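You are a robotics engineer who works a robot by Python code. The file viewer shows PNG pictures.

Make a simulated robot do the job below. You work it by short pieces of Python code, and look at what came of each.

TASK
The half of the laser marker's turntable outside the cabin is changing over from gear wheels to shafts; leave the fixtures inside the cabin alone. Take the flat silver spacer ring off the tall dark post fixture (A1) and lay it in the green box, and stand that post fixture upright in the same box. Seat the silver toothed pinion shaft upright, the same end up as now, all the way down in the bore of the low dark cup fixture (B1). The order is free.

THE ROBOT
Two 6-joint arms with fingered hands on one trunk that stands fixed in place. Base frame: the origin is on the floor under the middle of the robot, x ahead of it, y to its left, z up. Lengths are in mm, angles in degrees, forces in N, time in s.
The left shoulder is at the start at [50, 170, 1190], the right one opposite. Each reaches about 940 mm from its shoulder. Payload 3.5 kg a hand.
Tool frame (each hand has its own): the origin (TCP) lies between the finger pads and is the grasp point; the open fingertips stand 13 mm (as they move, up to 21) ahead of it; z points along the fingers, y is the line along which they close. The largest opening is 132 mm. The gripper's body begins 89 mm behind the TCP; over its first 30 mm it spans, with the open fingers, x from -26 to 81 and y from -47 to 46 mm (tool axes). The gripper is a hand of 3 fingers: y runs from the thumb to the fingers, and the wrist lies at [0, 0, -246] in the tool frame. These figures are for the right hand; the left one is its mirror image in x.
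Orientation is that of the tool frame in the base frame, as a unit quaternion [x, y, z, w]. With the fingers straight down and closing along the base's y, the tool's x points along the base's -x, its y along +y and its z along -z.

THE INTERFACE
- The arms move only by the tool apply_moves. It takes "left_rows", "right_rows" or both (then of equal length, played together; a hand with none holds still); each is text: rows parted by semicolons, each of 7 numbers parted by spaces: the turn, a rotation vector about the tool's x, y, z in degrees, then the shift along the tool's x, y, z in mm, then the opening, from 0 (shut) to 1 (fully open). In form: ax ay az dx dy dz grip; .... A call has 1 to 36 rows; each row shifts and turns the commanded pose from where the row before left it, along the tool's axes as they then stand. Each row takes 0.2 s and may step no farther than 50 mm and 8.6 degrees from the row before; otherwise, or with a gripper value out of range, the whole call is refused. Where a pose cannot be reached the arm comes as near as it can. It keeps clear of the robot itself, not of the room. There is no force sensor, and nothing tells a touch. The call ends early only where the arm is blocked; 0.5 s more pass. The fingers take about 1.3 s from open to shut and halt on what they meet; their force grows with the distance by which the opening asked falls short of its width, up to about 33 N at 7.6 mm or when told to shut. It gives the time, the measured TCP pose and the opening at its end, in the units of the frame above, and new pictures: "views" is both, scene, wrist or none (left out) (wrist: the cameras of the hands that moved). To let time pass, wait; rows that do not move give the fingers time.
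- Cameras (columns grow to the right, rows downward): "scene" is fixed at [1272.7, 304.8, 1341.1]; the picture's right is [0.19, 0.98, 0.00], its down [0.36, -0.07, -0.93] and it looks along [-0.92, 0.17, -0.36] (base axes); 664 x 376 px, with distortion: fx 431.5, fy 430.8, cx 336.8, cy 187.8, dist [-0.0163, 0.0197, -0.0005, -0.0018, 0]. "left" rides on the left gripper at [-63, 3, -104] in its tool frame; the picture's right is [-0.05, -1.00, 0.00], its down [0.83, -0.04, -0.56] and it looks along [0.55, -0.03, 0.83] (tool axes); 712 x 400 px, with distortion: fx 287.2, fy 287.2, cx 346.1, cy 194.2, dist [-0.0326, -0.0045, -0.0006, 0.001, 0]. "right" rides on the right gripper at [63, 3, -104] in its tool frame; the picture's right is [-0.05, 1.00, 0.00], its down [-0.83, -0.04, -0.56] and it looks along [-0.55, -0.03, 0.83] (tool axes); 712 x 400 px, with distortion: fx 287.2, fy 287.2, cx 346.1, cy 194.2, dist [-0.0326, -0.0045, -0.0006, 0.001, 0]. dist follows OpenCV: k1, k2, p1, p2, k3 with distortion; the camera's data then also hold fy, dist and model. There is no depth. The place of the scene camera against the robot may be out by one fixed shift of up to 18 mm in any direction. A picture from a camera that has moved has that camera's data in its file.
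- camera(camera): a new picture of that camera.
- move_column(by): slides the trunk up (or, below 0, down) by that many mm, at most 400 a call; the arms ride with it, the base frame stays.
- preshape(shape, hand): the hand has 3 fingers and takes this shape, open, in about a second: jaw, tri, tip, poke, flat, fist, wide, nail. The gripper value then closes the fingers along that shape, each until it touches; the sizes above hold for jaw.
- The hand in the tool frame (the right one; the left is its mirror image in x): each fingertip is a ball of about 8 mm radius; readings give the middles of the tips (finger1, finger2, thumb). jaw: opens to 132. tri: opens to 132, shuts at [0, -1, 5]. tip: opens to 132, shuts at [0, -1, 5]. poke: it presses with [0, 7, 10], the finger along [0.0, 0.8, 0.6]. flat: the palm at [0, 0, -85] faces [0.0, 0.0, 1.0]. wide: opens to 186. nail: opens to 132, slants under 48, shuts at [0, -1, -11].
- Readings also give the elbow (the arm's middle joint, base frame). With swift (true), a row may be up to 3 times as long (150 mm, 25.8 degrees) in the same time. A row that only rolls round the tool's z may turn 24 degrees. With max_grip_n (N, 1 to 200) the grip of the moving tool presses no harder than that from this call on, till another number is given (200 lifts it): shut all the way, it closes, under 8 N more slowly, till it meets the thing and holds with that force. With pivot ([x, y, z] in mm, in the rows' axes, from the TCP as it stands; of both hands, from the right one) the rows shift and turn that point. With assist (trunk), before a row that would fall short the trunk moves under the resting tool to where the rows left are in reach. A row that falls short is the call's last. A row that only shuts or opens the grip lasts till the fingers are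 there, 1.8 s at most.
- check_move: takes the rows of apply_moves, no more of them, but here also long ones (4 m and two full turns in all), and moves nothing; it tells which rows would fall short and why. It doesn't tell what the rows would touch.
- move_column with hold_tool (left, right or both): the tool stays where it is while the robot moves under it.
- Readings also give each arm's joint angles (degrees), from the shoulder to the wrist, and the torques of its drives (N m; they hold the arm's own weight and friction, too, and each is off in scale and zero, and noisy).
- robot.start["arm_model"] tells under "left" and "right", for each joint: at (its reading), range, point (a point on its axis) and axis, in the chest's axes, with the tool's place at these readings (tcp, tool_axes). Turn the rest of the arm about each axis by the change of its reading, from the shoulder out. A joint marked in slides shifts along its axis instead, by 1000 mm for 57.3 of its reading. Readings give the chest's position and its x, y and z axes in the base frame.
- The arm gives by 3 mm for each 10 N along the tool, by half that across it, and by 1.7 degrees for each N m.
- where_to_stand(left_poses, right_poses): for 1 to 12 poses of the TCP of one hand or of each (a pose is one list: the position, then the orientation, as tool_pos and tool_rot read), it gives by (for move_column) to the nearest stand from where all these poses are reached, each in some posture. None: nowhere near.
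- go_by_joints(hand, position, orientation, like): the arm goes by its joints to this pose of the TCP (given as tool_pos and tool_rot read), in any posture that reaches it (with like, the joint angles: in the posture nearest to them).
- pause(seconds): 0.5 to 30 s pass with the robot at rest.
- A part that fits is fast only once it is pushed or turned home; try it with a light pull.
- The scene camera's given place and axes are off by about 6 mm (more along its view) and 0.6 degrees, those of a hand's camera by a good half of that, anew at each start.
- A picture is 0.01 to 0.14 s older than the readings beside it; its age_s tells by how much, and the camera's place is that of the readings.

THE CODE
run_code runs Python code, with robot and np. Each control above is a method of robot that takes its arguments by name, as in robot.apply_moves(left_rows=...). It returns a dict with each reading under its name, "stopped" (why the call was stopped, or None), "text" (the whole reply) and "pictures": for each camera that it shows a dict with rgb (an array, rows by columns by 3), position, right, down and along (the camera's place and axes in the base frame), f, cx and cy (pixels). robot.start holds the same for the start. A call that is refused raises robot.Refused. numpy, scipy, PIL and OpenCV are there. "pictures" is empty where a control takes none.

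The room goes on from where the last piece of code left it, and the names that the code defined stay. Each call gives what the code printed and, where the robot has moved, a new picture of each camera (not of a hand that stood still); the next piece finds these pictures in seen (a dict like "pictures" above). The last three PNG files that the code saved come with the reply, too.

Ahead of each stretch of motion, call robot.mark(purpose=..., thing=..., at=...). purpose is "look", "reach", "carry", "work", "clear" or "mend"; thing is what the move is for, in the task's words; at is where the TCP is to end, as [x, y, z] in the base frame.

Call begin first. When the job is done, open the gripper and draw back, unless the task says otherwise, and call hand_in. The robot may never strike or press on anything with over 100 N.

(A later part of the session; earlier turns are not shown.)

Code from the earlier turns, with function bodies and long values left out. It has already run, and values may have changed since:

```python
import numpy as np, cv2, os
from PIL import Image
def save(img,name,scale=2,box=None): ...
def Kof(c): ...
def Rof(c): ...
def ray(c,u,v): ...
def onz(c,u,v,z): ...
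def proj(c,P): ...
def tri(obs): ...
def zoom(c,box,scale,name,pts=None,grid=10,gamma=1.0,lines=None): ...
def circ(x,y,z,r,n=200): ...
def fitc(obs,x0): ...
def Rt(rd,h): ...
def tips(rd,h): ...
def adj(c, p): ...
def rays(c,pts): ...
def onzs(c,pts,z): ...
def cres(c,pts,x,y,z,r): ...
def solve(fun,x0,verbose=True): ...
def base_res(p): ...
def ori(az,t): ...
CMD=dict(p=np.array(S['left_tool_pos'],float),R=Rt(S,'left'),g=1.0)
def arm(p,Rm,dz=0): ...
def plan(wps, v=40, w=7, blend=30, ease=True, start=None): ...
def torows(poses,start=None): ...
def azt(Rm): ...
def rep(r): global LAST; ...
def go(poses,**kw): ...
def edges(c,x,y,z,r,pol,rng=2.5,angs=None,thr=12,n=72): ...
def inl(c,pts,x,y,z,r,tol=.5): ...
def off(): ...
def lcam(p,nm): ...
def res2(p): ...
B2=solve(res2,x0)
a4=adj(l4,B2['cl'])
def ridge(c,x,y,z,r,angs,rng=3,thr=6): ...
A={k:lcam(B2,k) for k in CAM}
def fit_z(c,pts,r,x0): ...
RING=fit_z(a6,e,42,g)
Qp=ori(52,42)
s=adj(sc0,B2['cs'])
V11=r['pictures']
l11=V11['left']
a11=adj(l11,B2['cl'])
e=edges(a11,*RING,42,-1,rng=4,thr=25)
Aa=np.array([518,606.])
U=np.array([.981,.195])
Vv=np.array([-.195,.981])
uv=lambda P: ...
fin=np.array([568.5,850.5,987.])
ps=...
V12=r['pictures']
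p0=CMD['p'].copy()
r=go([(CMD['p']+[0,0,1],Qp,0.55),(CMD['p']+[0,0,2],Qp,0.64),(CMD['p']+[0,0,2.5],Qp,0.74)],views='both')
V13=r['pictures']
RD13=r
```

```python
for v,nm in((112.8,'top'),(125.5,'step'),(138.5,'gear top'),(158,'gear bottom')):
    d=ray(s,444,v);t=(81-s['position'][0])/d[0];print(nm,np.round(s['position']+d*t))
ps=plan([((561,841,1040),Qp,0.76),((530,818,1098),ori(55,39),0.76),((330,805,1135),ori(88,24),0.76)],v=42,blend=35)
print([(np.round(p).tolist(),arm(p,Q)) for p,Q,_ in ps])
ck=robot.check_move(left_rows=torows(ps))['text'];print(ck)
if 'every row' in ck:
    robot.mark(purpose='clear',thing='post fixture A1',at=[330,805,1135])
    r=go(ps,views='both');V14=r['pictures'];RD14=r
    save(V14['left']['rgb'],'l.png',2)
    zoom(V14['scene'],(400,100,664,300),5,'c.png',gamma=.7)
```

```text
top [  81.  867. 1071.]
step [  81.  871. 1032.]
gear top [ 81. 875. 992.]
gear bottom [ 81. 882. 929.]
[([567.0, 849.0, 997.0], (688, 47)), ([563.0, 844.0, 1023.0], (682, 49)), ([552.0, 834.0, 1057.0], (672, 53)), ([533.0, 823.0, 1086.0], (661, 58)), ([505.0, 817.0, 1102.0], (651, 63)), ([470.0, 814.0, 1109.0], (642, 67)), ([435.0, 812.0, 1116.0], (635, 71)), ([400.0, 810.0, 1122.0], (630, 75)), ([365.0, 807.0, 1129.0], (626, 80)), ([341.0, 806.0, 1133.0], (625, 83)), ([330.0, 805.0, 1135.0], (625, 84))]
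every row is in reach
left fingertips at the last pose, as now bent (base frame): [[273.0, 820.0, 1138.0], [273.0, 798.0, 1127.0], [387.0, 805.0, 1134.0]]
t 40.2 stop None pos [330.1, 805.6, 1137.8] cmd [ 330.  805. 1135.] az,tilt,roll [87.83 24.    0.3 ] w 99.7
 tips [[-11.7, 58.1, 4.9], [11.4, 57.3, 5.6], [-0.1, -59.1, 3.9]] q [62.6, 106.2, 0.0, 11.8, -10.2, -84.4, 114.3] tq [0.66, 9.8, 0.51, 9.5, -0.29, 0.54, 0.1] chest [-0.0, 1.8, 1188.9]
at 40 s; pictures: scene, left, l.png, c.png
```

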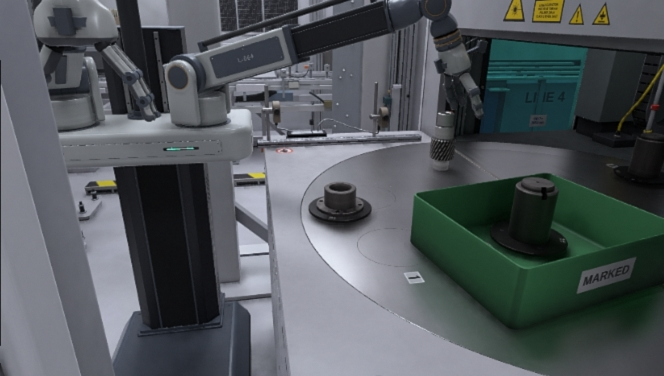

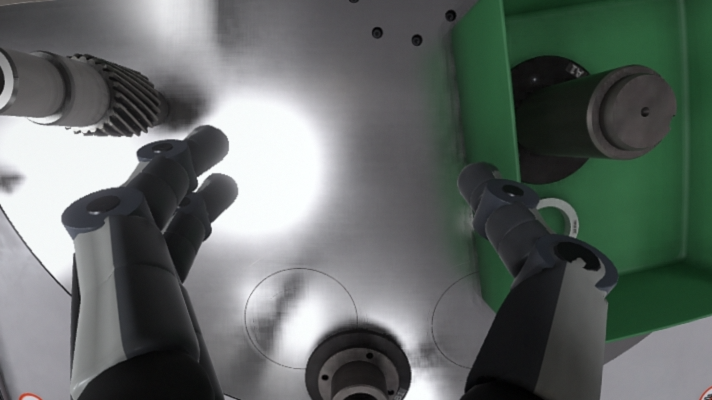

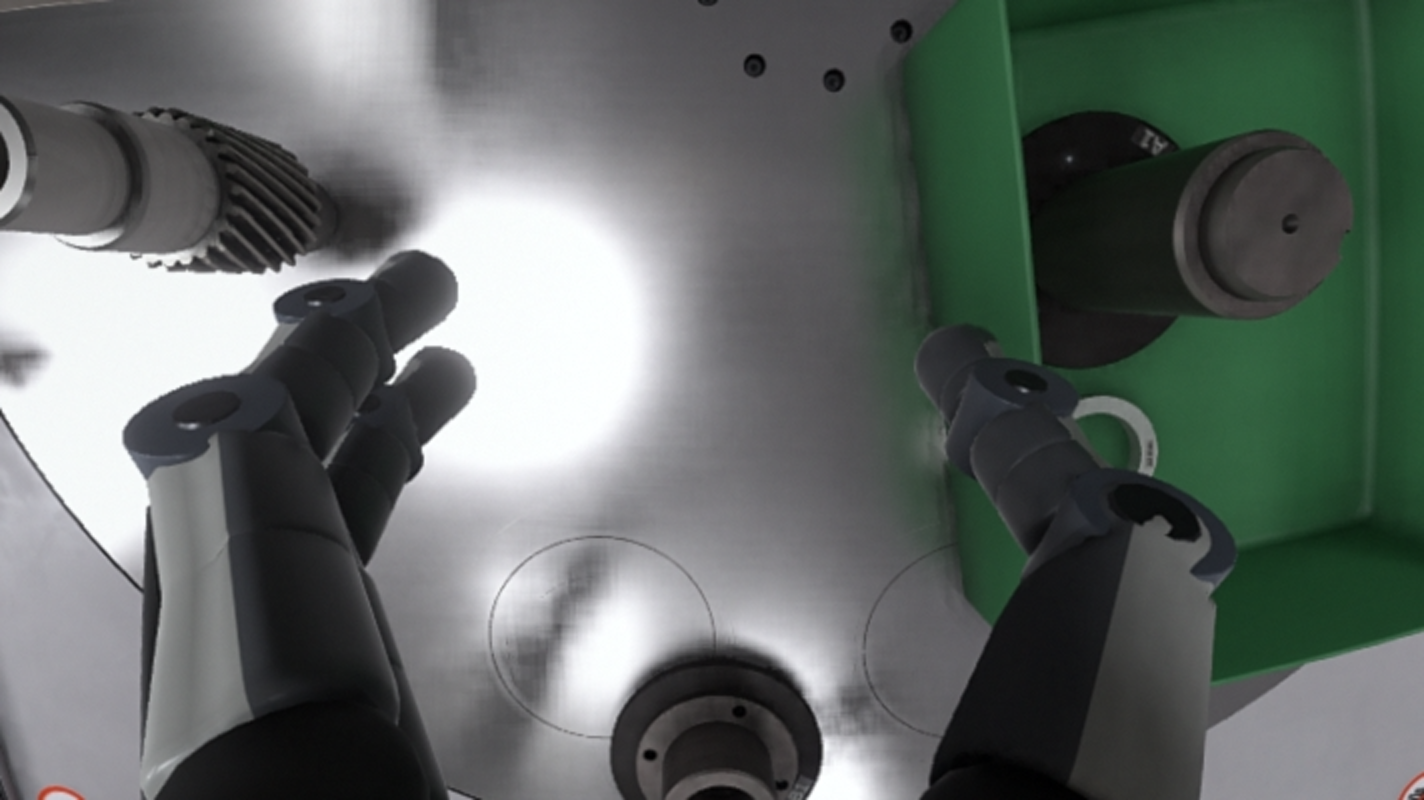

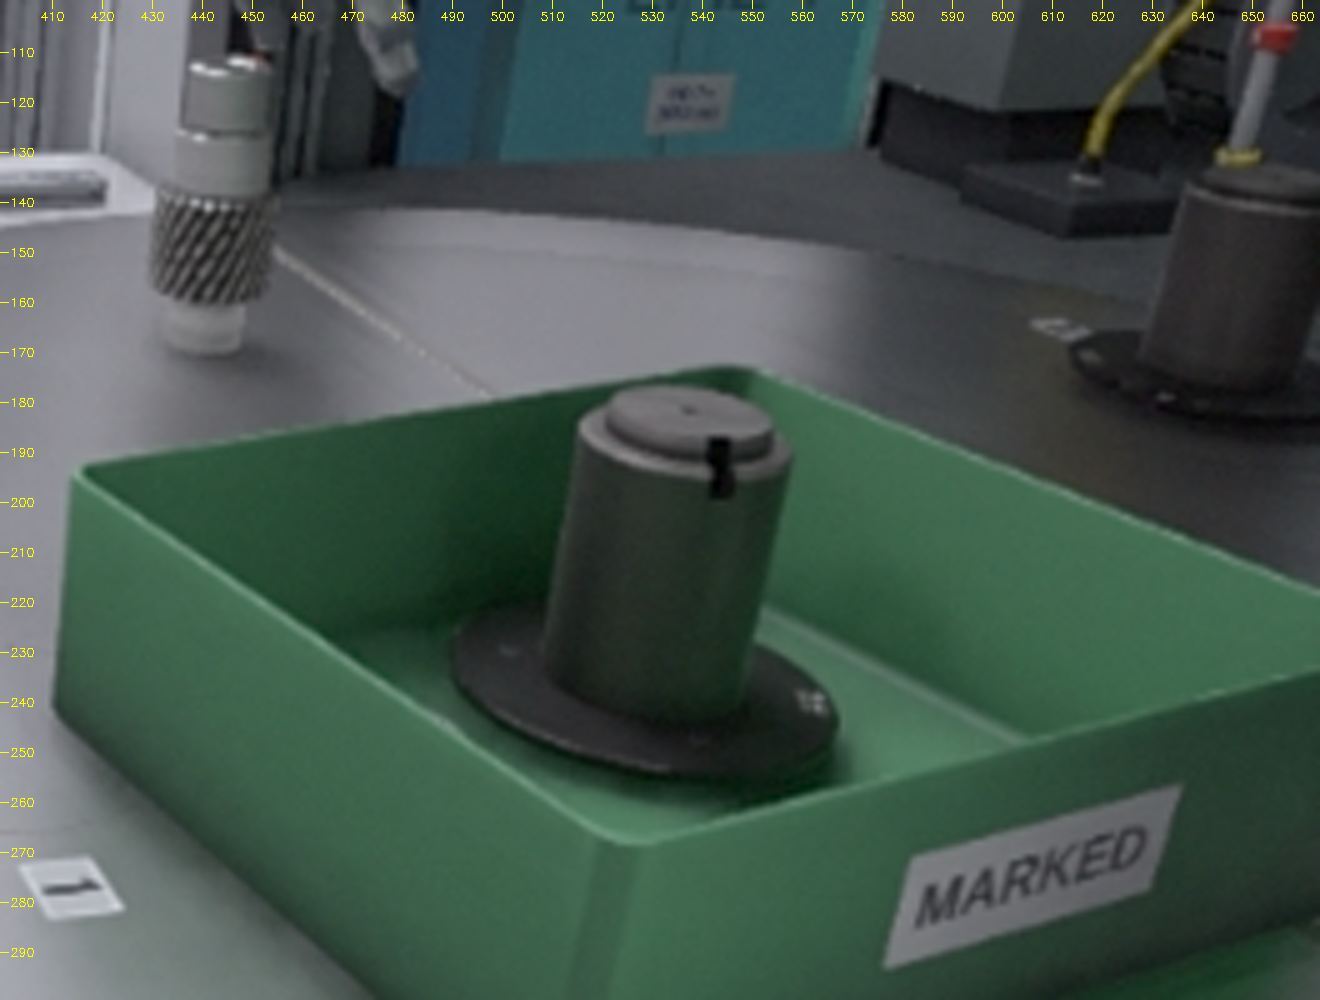

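```python
l14=V14['left'];a14=adj(l14,B2['cl'])
print('screw',tri([(A['l0'],32.6,118),(a4,24.6,81.8),(a14,416.7,40)]))
print('foot edge',onz(a14,169.5,108,898),'top edge',onz(a14,13,84,1071))
prof=lambda x,y:[(x,y,1071,25),(x,y,1032,29),(x,y,992,38),(x,y,929,38),(x,y,898,24.5)]
zoom(l14,(0,30,200,160),8,'a.png',gamma=.6,pts=np.vstack([proj(a14,circ(*c,60)) for c in prof(81,872)]))
```

```text
screw (array([391.27218403, 922.89811486, 930.96325279]), [array([-13.1,  -9. ]), array([-1.1,  3. ]), array([-12.,   8.])])
foot edge [114.32394616 862.6519164  898.        ] top edge [ 110.13100762  859.44471586 1071.        ]
at 40 s; pictures: a.png
```

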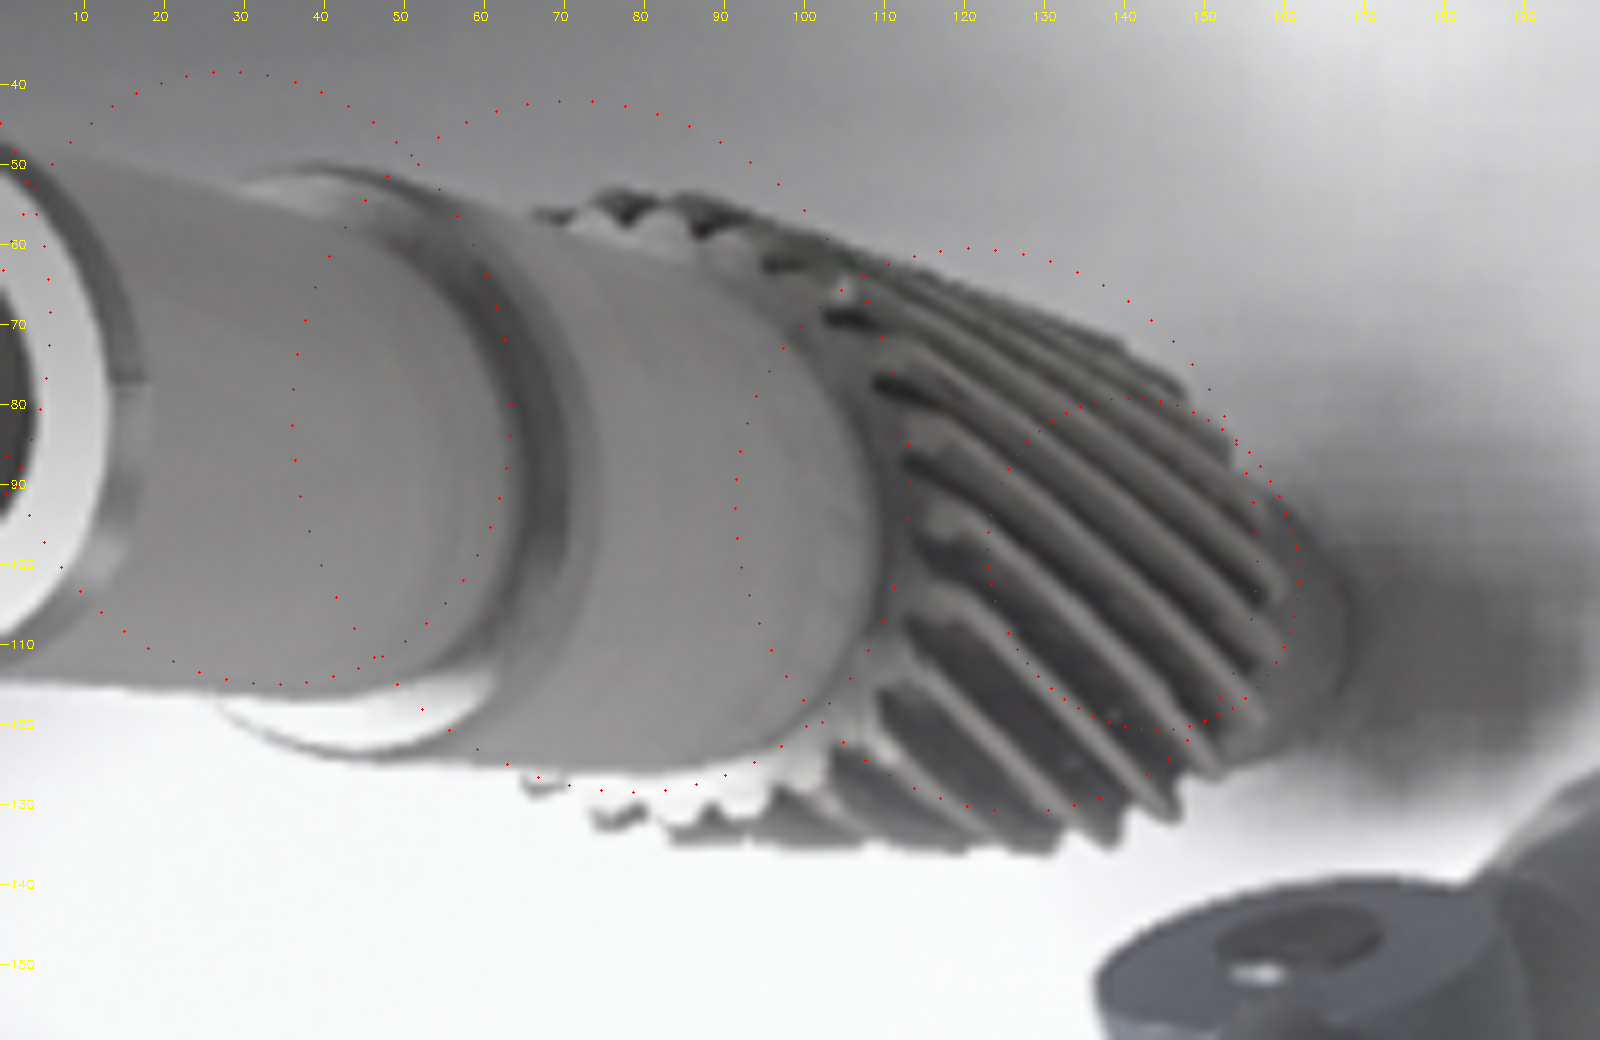

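```python
Qs=ori(88,8)
ps=plan([((130,852,1135),ori(88,10),0.70),((89,863,1112),Qs,0.68)],v=42,blend=25)
print([(np.round(p).tolist(),arm(p,Q)) for p,Q,_ in ps])
ck=robot.check_move(left_rows=torows(ps+[(np.array([89,865,1045.]),Qs,0.68)]))['text'];print(ck)
if 'every row' in ck:
    robot.mark(purpose='reach',thing='pinion shaft',at=[89,865,1048])
    r=go(ps,views='both');V15=r['pictures'];RD15=r
    save(V15['left']['rgb'],'l.png',2)
    zoom(V15['scene'],(400,20,500,185),6,'c.png',gamma=.7)
```

```text
[([319.0, 807.0, 1135.0], (626, 85)), ([295.0, 813.0, 1135.0], (627, 86)), ([259.0, 822.0, 1135.0], (632, 88)), ([224.0, 830.0, 1135.0], (640, 90)), ([189.0, 838.0, 1135.0], (649, 93)), ([154.0, 846.0, 1135.0], (661, 95)), ([120.0, 855.0, 1129.0], (672, 96)), ([98.0, 861.0, 1117.0], (677, 96)), ([89.0, 863.0, 1112.0], (680, 96))]
every row is in reach
left fingertips at the last pose, as now bent (base frame): [[30.0, 880.0, 1045.0], [29.0, 856.0, 1040.0], [147.0, 864.0, 1044.0]]
t 42.5 stop None pos [88.3, 862.8, 1114.1] cmd [  89.  863. 1112.] az,tilt,roll [87.8   8.11 -0.17] w 90.6
 tips [[-11.8, 53.4, 5.1], [11.7, 53.0, 5.3], [-0.5, -54.8, 4.6]] q [87.0, 104.5, 0.0, 14.9, 0.0, -96.2, 90.9] tq [0.49, 10.31, 0.25, 7.57, -0.16, 0.33, 0.07] chest [0.4, 0.2, 1189.4]
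at 42 s; pictures: scene, left, l.png, c.png
```

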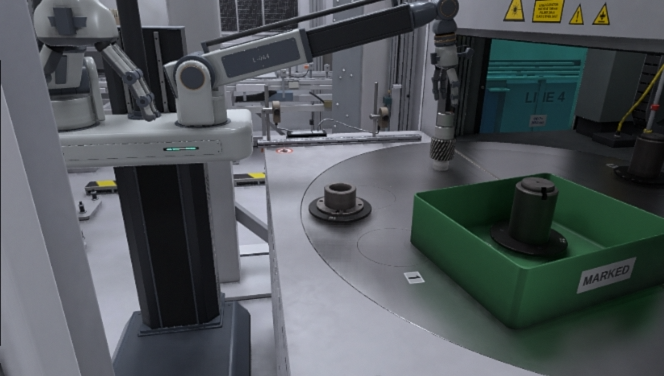

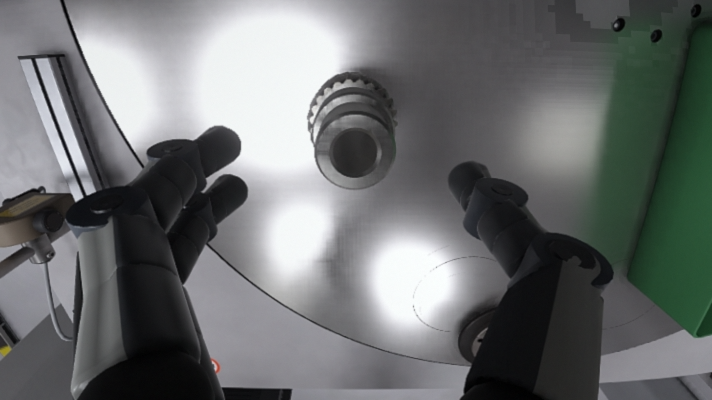

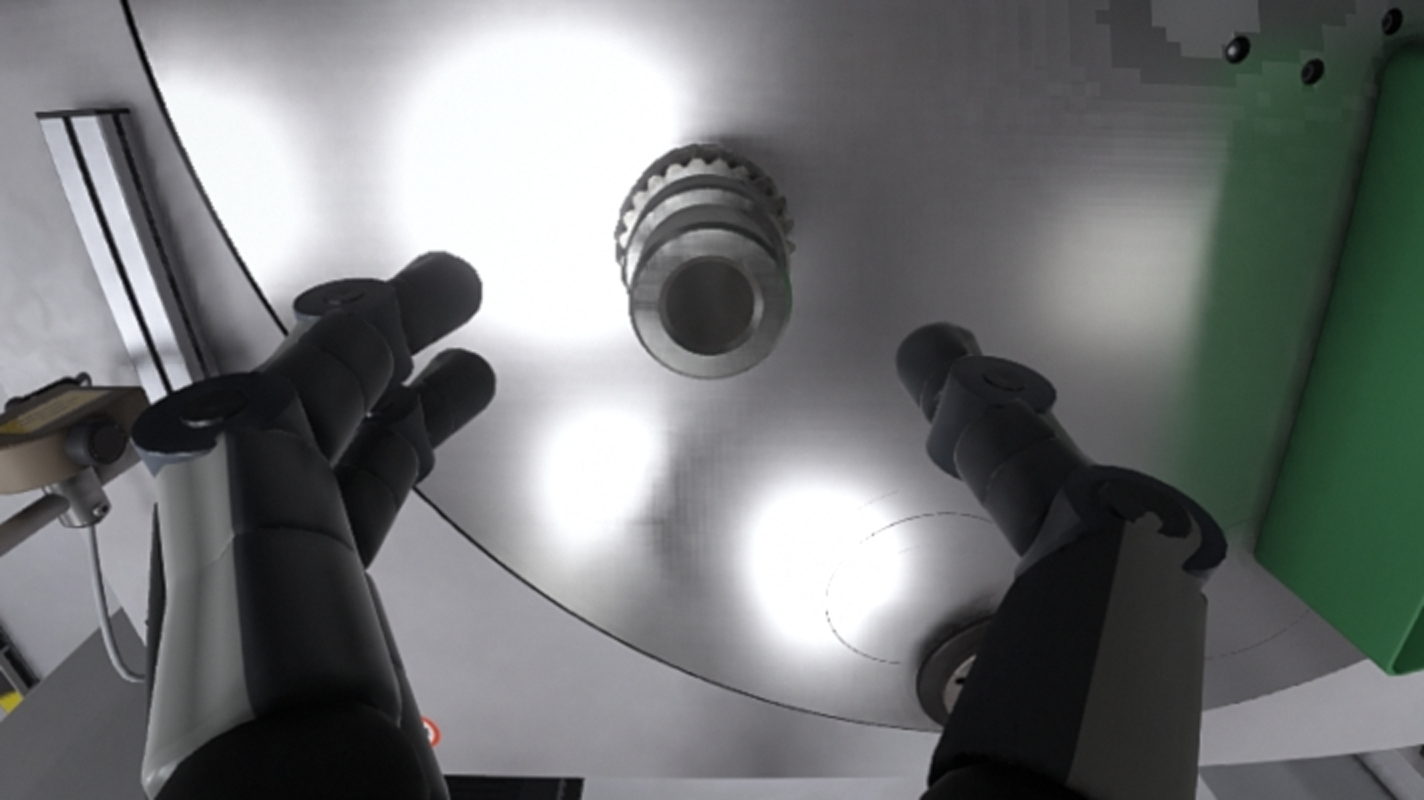

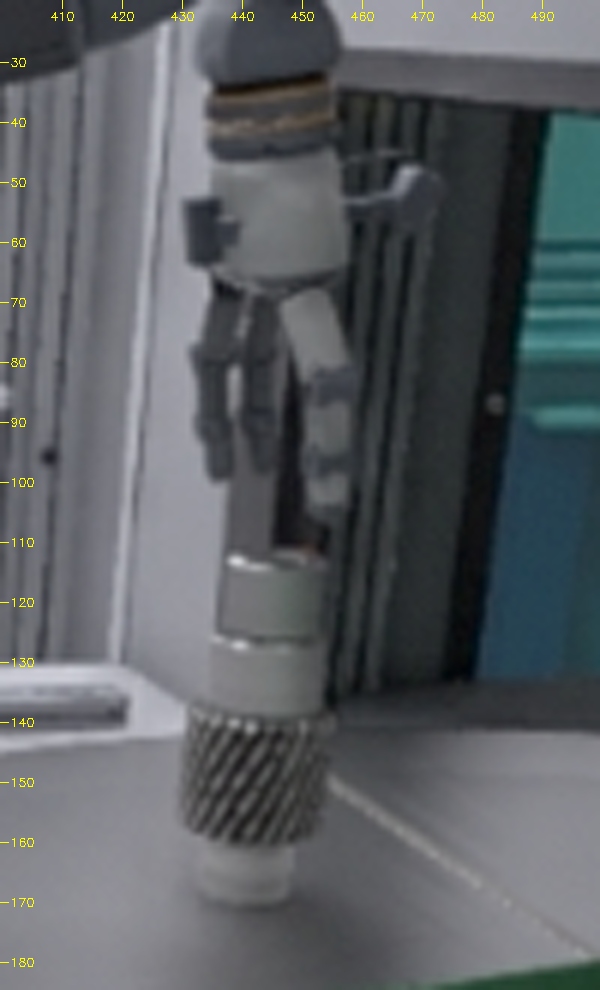

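```python
l15=V15['left'];a15=adj(l15,B2['cl'])
zoom(l15,(295,60,410,200),8,'a.png',gamma=.7)
f=fitc([(a15,[(331,152),(376.5,152),(354,128),(354,177)]),(a14,[(3.8,80),(0,66),(0,94)])],[89,865,1070,14]);print('hole',f)
f=fitc([(a15,[(314.5,152),(395.5,152),(354,189)]),(a14,[(17.5,84),(0,47.5),(0,113)])],[89,865,1068,24]);print('outer',f)
print(proj(s,[[*f[0][:3]]]))
for zz in(898,900):print(onz(a15,656,36,zz),onz(a14,416.7,40,zz),onz(a11,146.2,135.5,zz),onz(A['l0'],21.3,85.6,zz),'|',onz(a15,618.3,24.6,zz),onz(a14,377,32.6,zz),onz(A['l0'],32.6,118,zz))
```

```text
hole (array([  89.8,  863.3, 1070.8,   13.4]), array([-1.2, -1.4,  1.1,  1.6, -0.2,  0.7, -0.2]))
outer (array([  90.5,  863.5, 1070.1,   22.7]), array([-0. ,  0. , -0.2, -0.2,  0.1,  0.3]))
[[444.24442995 113.81815348]]
[411.74612828 942.78432384 898.        ] [411.70573608 942.37544739 898.        ] [ 431.56848077 1056.73015122  898.        ] [412.9348517  940.97663707 898.        ] | [364.28122671 950.41691196 898.        ] [364.78840434 949.65264541 898.        ] [366.33317251 948.58573032 898.        ]
[409.74400284 942.59765474 900.        ] [411.22961173 941.70080237 900.        ] [ 432.29566682 1055.34703199  900.        ] [413.47361157 938.66933326 900.        ] | [362.56942766 950.18355696 900.        ] [364.57360869 948.93746653 900.        ] [367.11391399 946.2389159  900.        ]
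at 42 s; pictures: a.png
```

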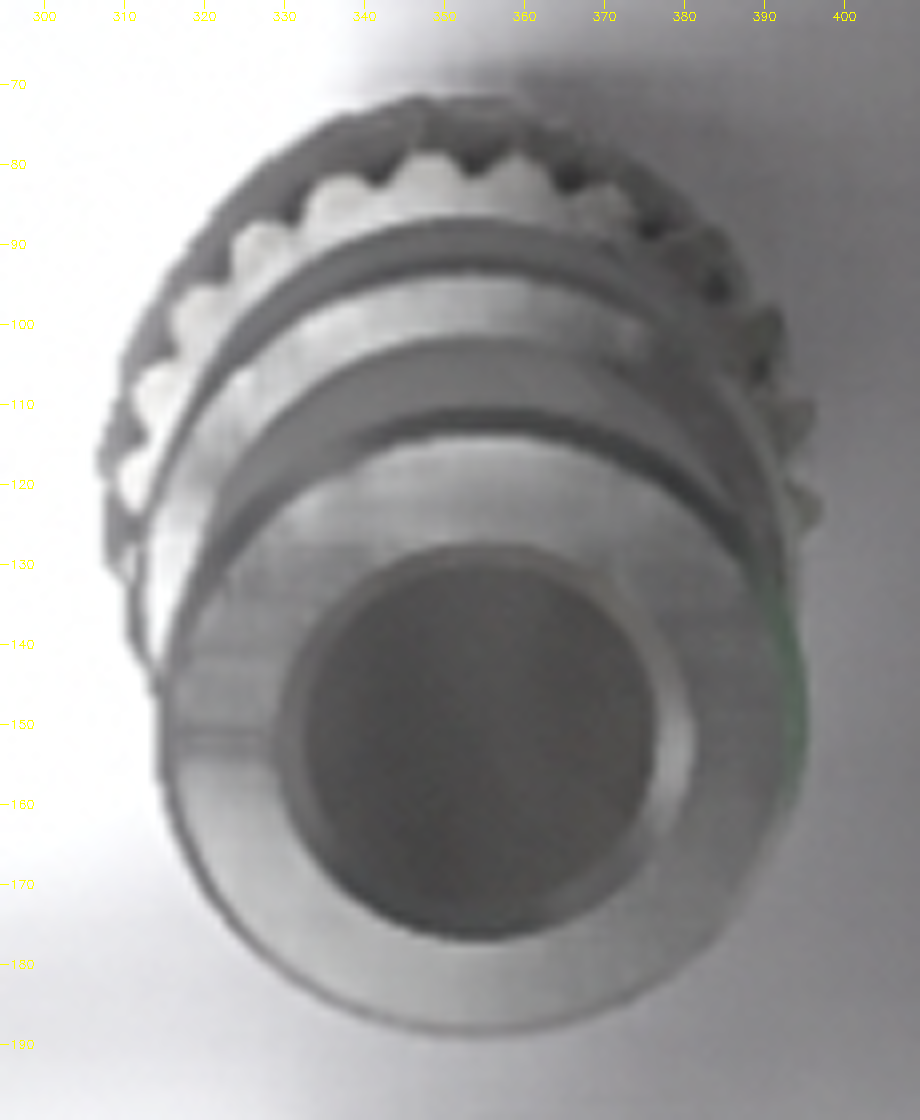

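```python
PIN=np.array([90.3,863.4])
tgt=np.r_[PIN,1047.]-4.8*Qs[:,2]
ps=plan([(tgt+[0.5,0,-2.3],Qs,0.58)],v=24)
r=go(ps,views='both');V16=r['pictures'];RD16=r
l16=V16['left'];a16=adj(l16,B2['cl'])
print(tips(r,'left'))
zoom(l16,(150,60,560,330),4,'a.png',gamma=.7,pts=np.vstack([proj(a16,circ(*PIN,1070.1,22.8,60)),proj(a16,circ(*PIN,1032,27.5,60))]),grid=20)
zoom(V16['scene'],(400,40,500,185),6,'c.png',gamma=.7)
```

```text
t 43.9 stop None pos [88.8, 864.2, 1052.5] cmd [  90.8  862.7 1049.5] az,tilt,roll [ 8.772e+01  8.360e+00 -8.000e-02] w 75.5
 tips [[-12.0, 46.5, 5.3], [12.0, 45.4, 5.5], [0.0, -47.5, 4.5]] q [86.7, 99.3, 0.0, 14.1, -0.1, -90.9, 91.1] tq [0.62, 10.95, 0.36, 5.02, -0.06, 0.2, 0.06] chest [0.5, 0.2, 1189.4]
[[  42.84476635  878.68336466 1048.93788713]
 [  43.00497884  854.94212239 1045.25308762]
 [ 136.29434409  862.96287145 1048.11174382]]
at 44 s; pictures: scene, left, a.png, c.png
```

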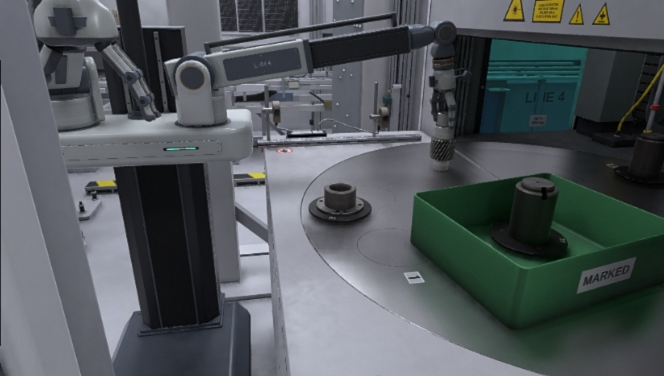

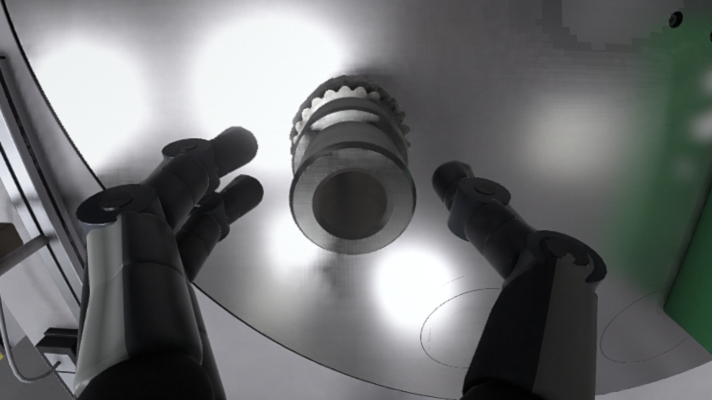

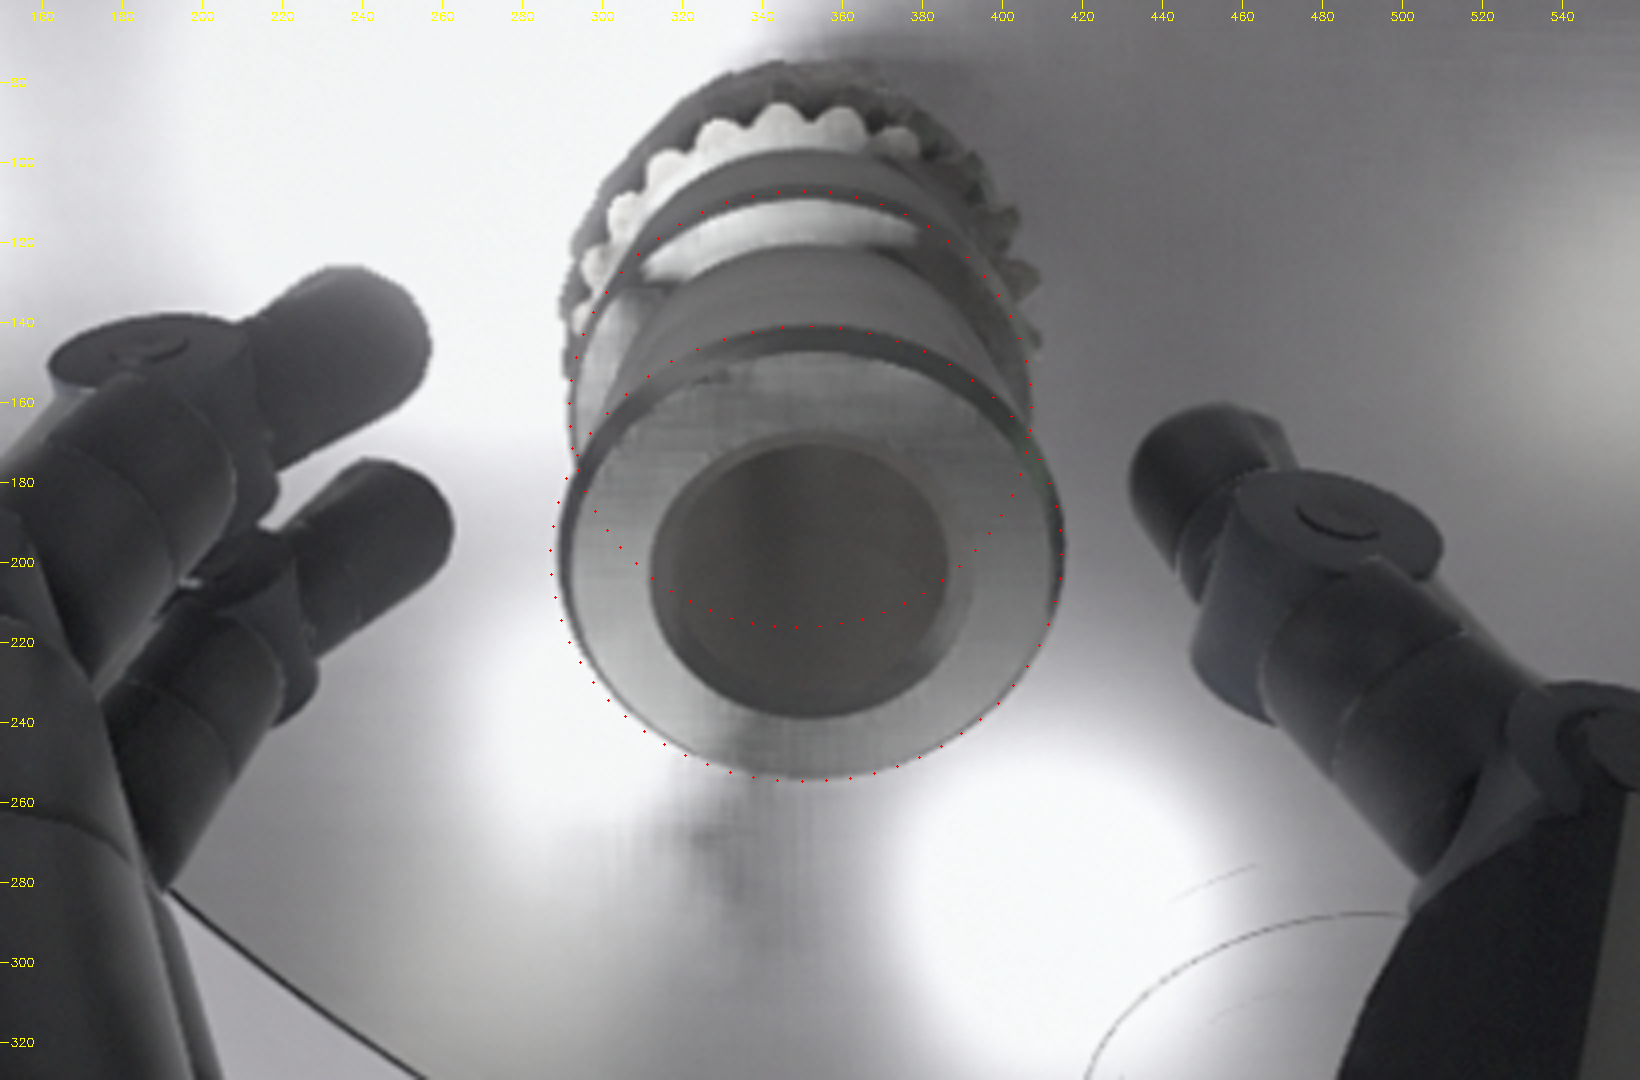

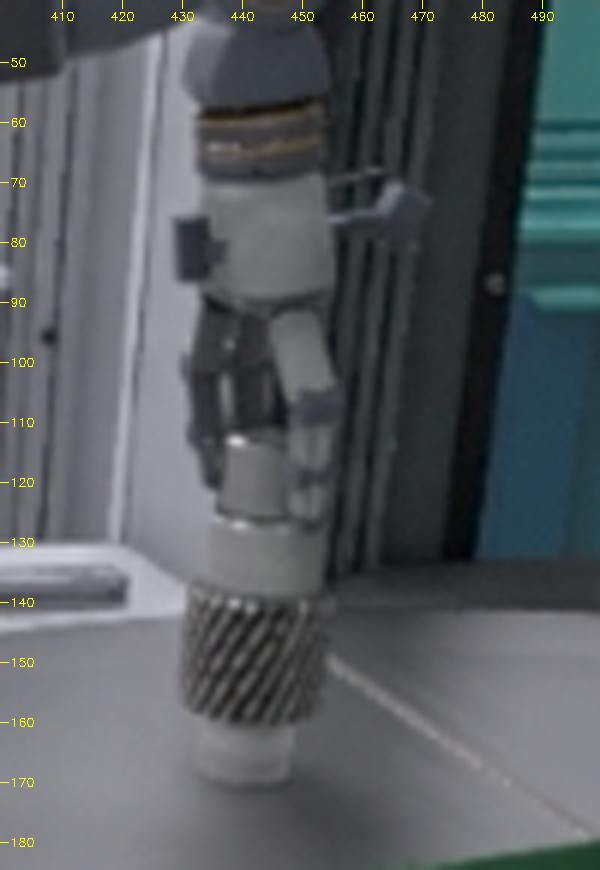

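```python
p1=CMD['p']+[1.4,-1.2,0]
r=go([(p1,Qs,0.46),(p1,Qs,0.0)],views='both');V17=r['pictures'];RD17=r
l17=V17['left'];a17=adj(l17,B2['cl'])
print(tips(r,'left'))
zoom(l17,(150,60,560,330),4,'a.png',gamma=.7,pts=np.vstack([proj(a17,circ(*PIN,1070.1,22.8,60)),proj(a17,circ(*PIN,1032,27.5,60))]),grid=20)
zoom(V17['scene'],(400,40,500,185),6,'c.png',gamma=.7)
```

```text
t 46.0 stop None pos [91.0, 862.5, 1051.2] cmd [  92.2  861.5 1049.5] az,tilt,roll [ 8.781e+01  8.110e+00 -1.000e-02] w 37.9
 tips [[-11.6, 24.2, 5.2], [12.2, 24.1, 5.2], [0.5, -29.9, 3.6]] q [86.6, 99.3, 0.0, 14.1, -0.1, -91.0, 91.2] tq [0.13, 10.71, 0.43, 5.6, 0.1, 0.15, 0.06] chest [0.4, 0.3, 1189.3]
[[  67.28565656  875.63450117 1047.68506125]
 [  66.48438002  852.08581383 1044.32838423]
 [ 120.87903134  861.36857199 1047.56911075]]
at 46 s; pictures: scene, left, a.png, c.png
```

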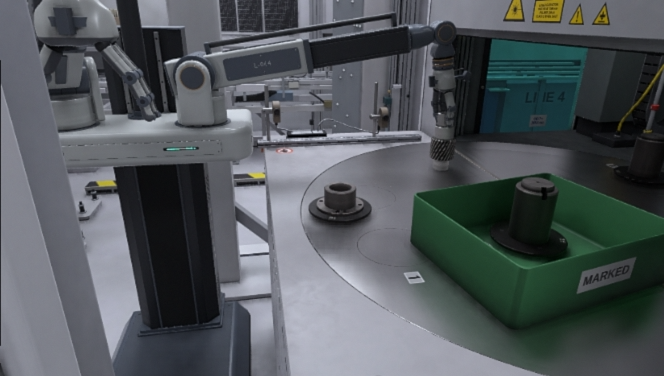

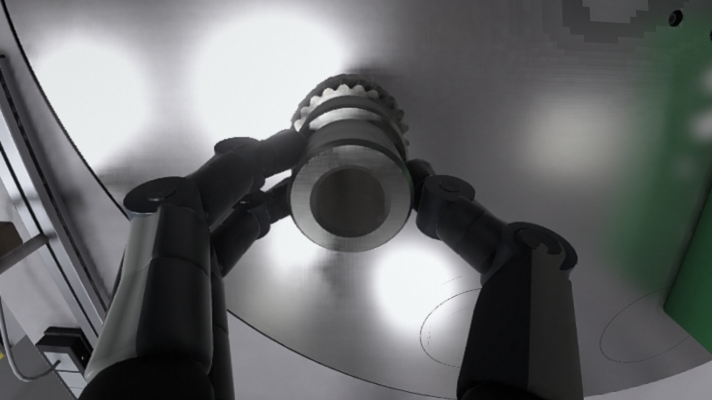

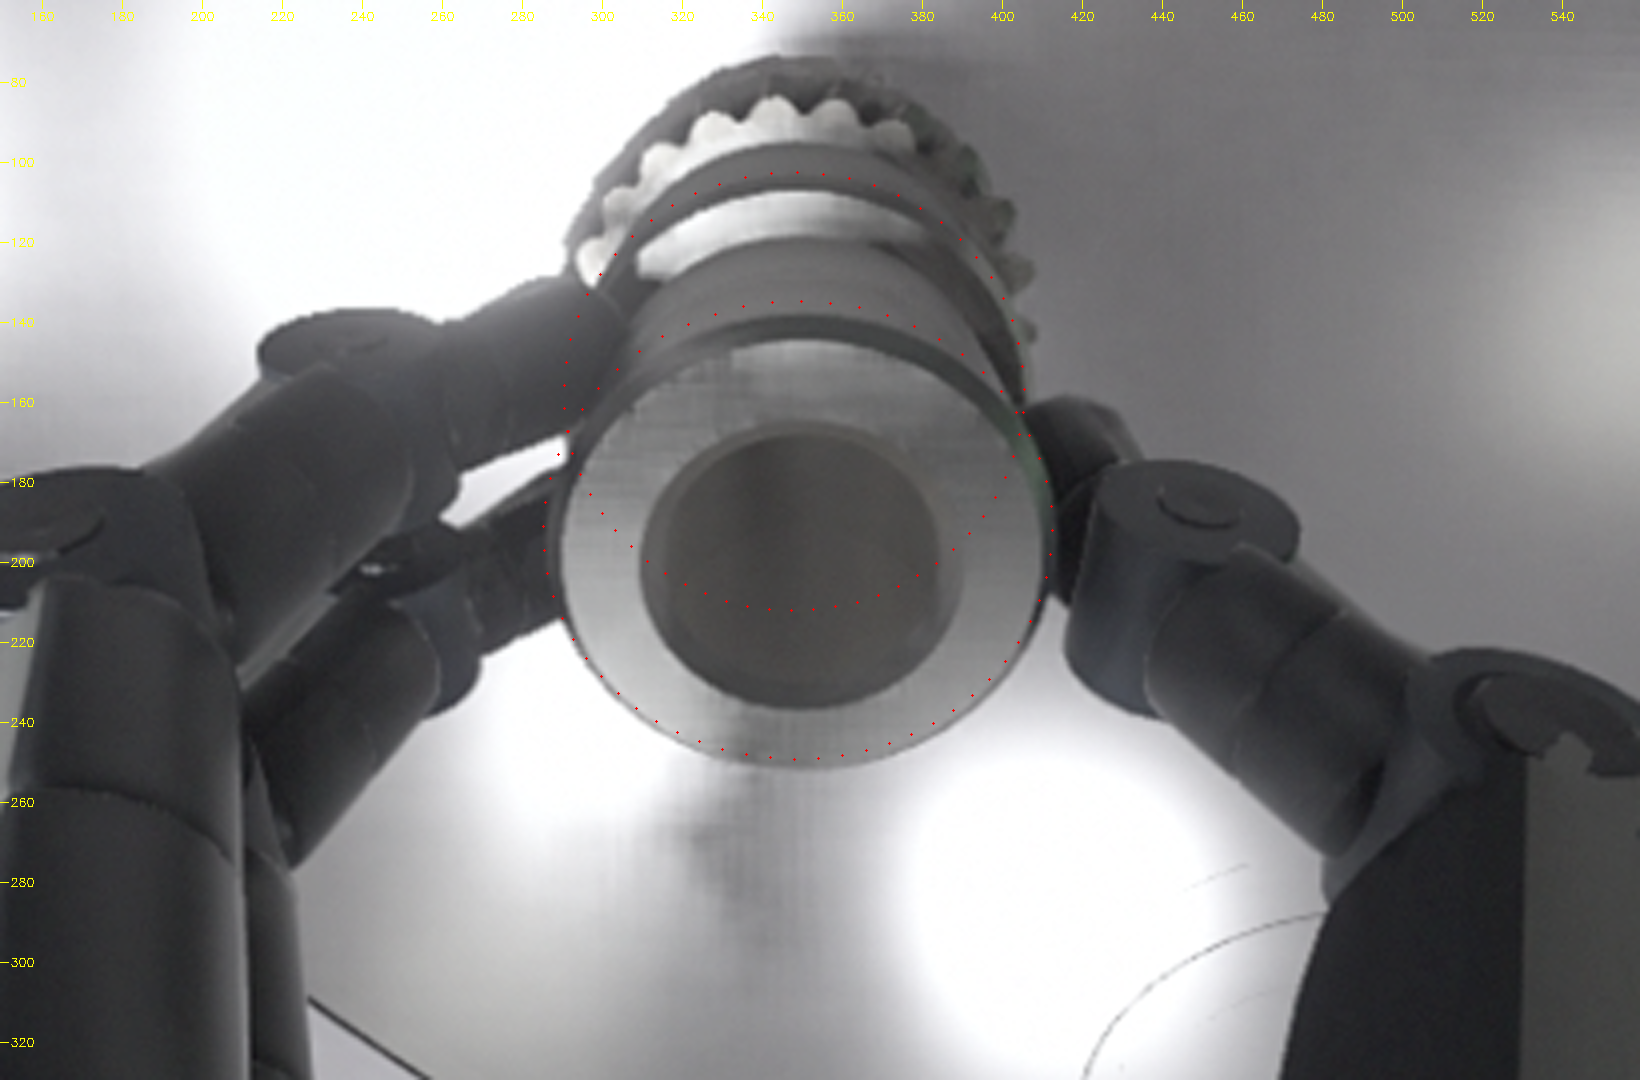

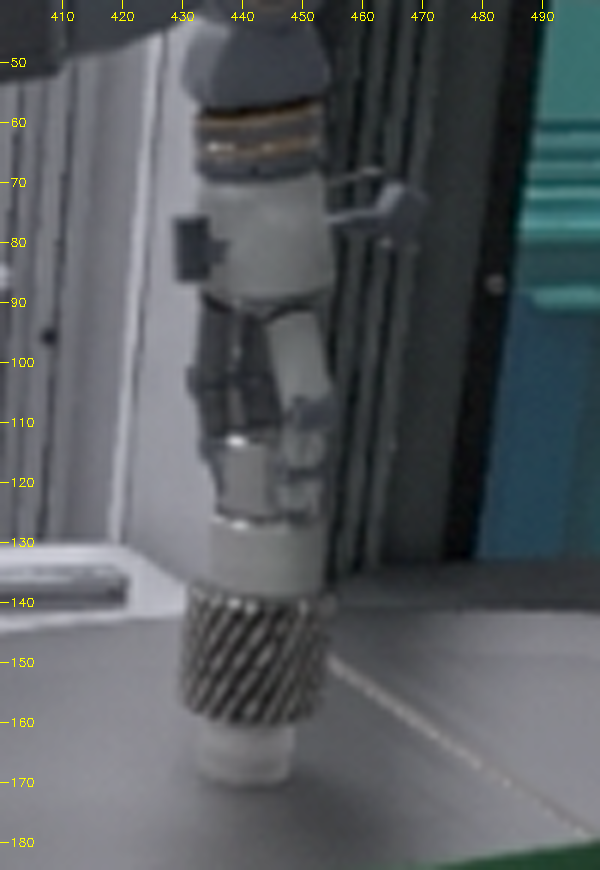

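```python
robot.mark(purpose='carry',thing='pinion shaft',at=[352,497,1084])
p0=CMD['p'].copy()
r=go([(p0+d,Qs,0.) for d in([0,0,3],[0,0,10],[1,-1,20],[2,-3,26])],views='both');V18=r['pictures'];RD18=r
l18=V18['left'];a18=adj(l18,B2['cl'])
def blend2(c1,c2,box,sc,name,gamma=.7):
    a=c1['rgb'][box[1]:box[3],box[0]:box[2]].mean(2);b=c2['rgb'][box[1]:box[3],box[0]:box[2]].mean(2)
    im=(255*(np.dstack([a,b,b])/255)**gamma).astype(np.uint8);Image.fromarray(cv2.resize(im,None,fx=sc,fy=sc,interpolation=cv2.INTER_CUBIC)).save(name)
blend2(l17,l18,(250,50,450,270),5,'a.png')
zoom(V18['scene'],(400,40,500,185),6,'c.png',gamma=.7)
```

```text
t 47.3 stop None pos [93.6, 858.8, 1076.7] cmd [  94.2  858.5 1075.5] az,tilt,roll [8.781e+01 8.030e+00 7.000e-02] w 36.0
 tips [[-11.4, 24.4, 5.9], [11.6, 24.6, 5.4], [0.0, -28.4, 4.0]] q [86.3, 101.7, 0.0, 14.1, -0.2, -93.4, 91.4] tq [0.28, 21.5, 0.23, 12.31, 0.09, 0.98, 0.07] chest [-0.1, 4.0, 1187.5]
at 47 s; pictures: scene, left, a.png, c.png
```

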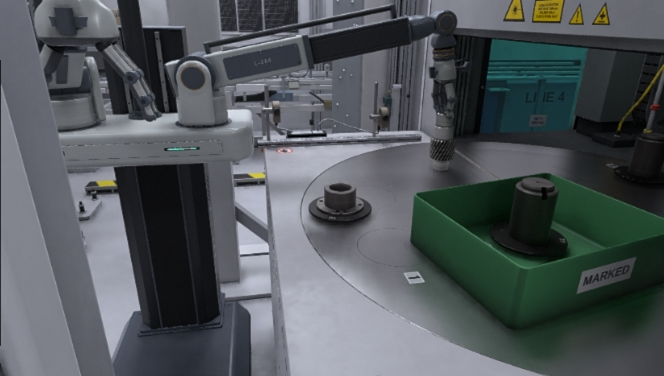

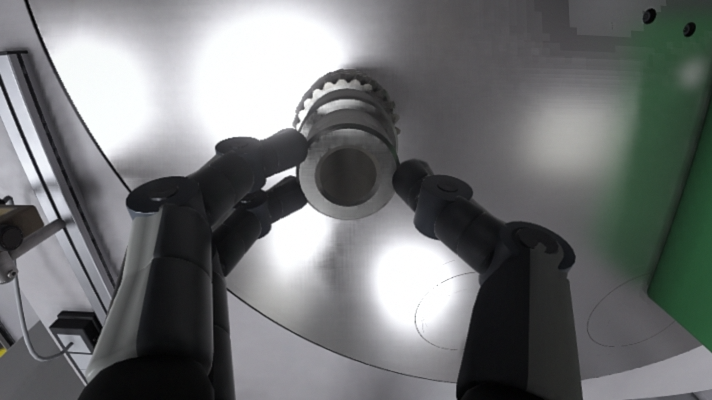

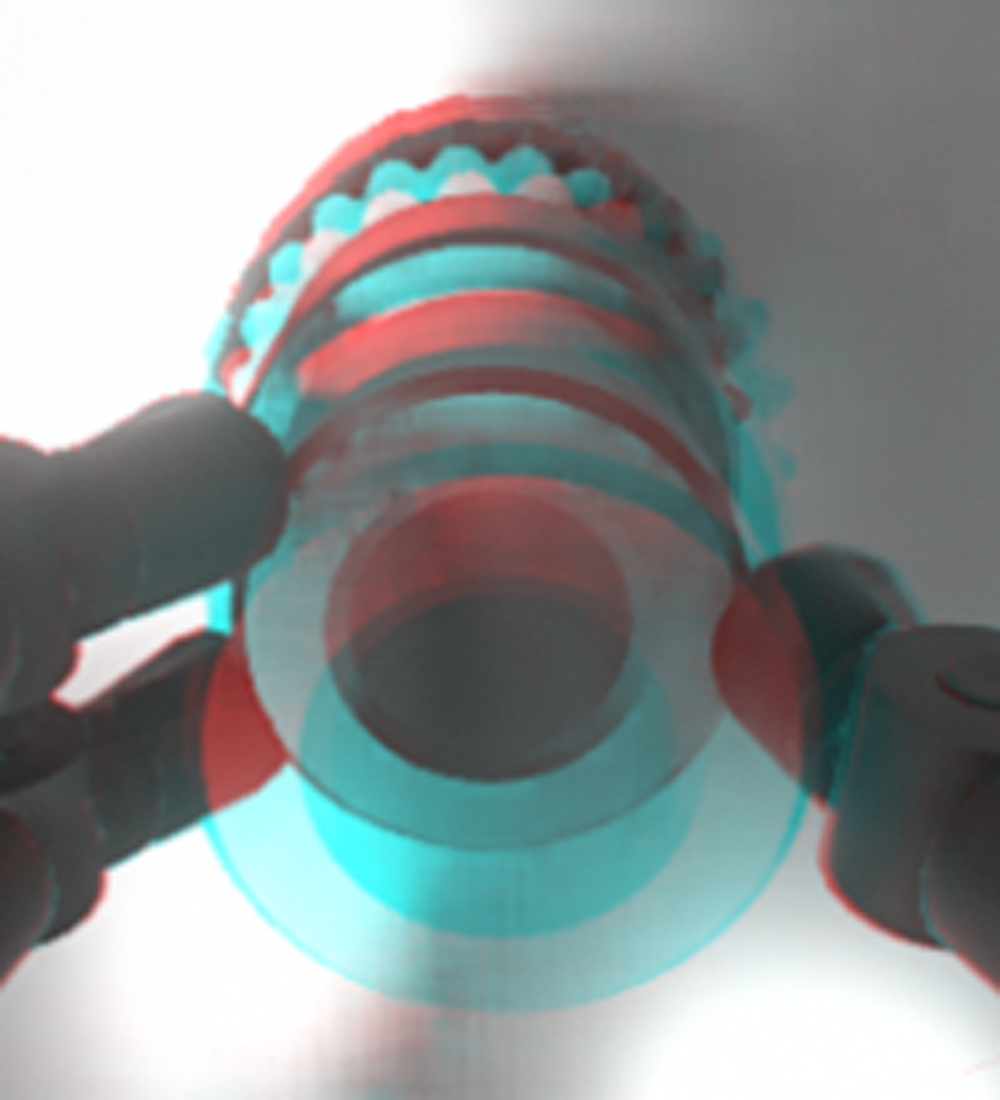

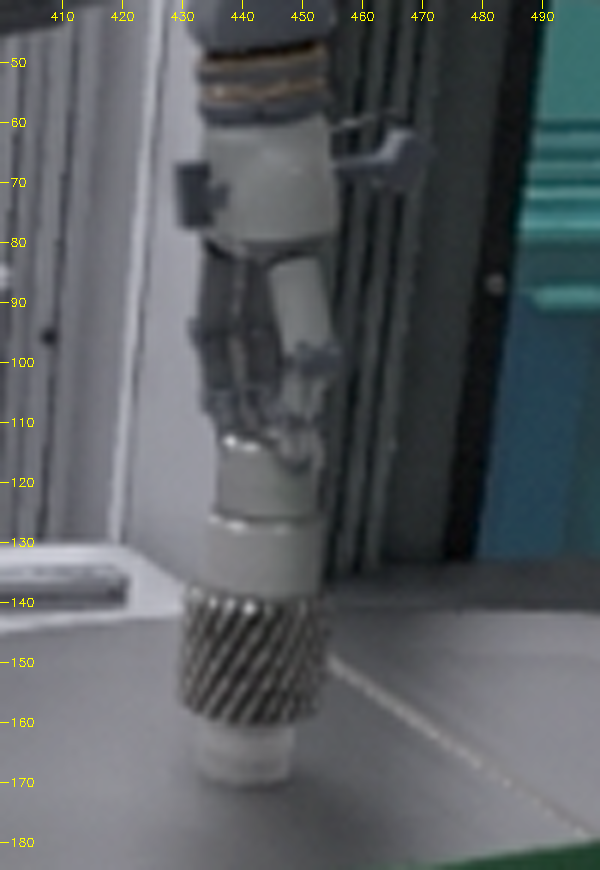

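```python
def toolpts(rd,P): return np.array(rd['left_tool_pos'])+np.array(P,float)@Rt(rd,'left').T
G=[(x,0,z) for x in(-100,-80,-60,-40,-20,0,20,40,60) for z in range(-300,21,20)]
zoom(V13['scene'],(435,75,560,225),8,'a.png',pts=proj(s,toolpts(RD13,G)),gamma=.6)
print(proj(s,toolpts(RD13,[(0,0,0),(0,0,-246),(60,0,-100),(-100,0,-100)])))
zoom(l18,(270,55,430,235),6,'b.png',gamma=.7,pts=np.vstack([proj(a18,circ(*PIN,1070.1,22.6,60)),proj(a18,circ(*PIN,1032,27.5,60)),proj(a18,circ(*PIN,992,36,60))]))
P2=np.array([90.3,863.4])
zoom(l14,(0,30,200,160),8,'c.png',gamma=.6,pts=np.vstack([proj(a14,circ(*P2,z,r,60)) for z,r in[(1070,22.7),(1031,27.5),(992,36),(929,36),(899,23)]]))
```

```text
[[533.82078594 203.66944522]
 [462.07047922 104.61718367]
 [479.27933663 178.36145153]
 [551.64707697 135.76610024]]
at 47 s; pictures: a.png, b.png, c.png
```

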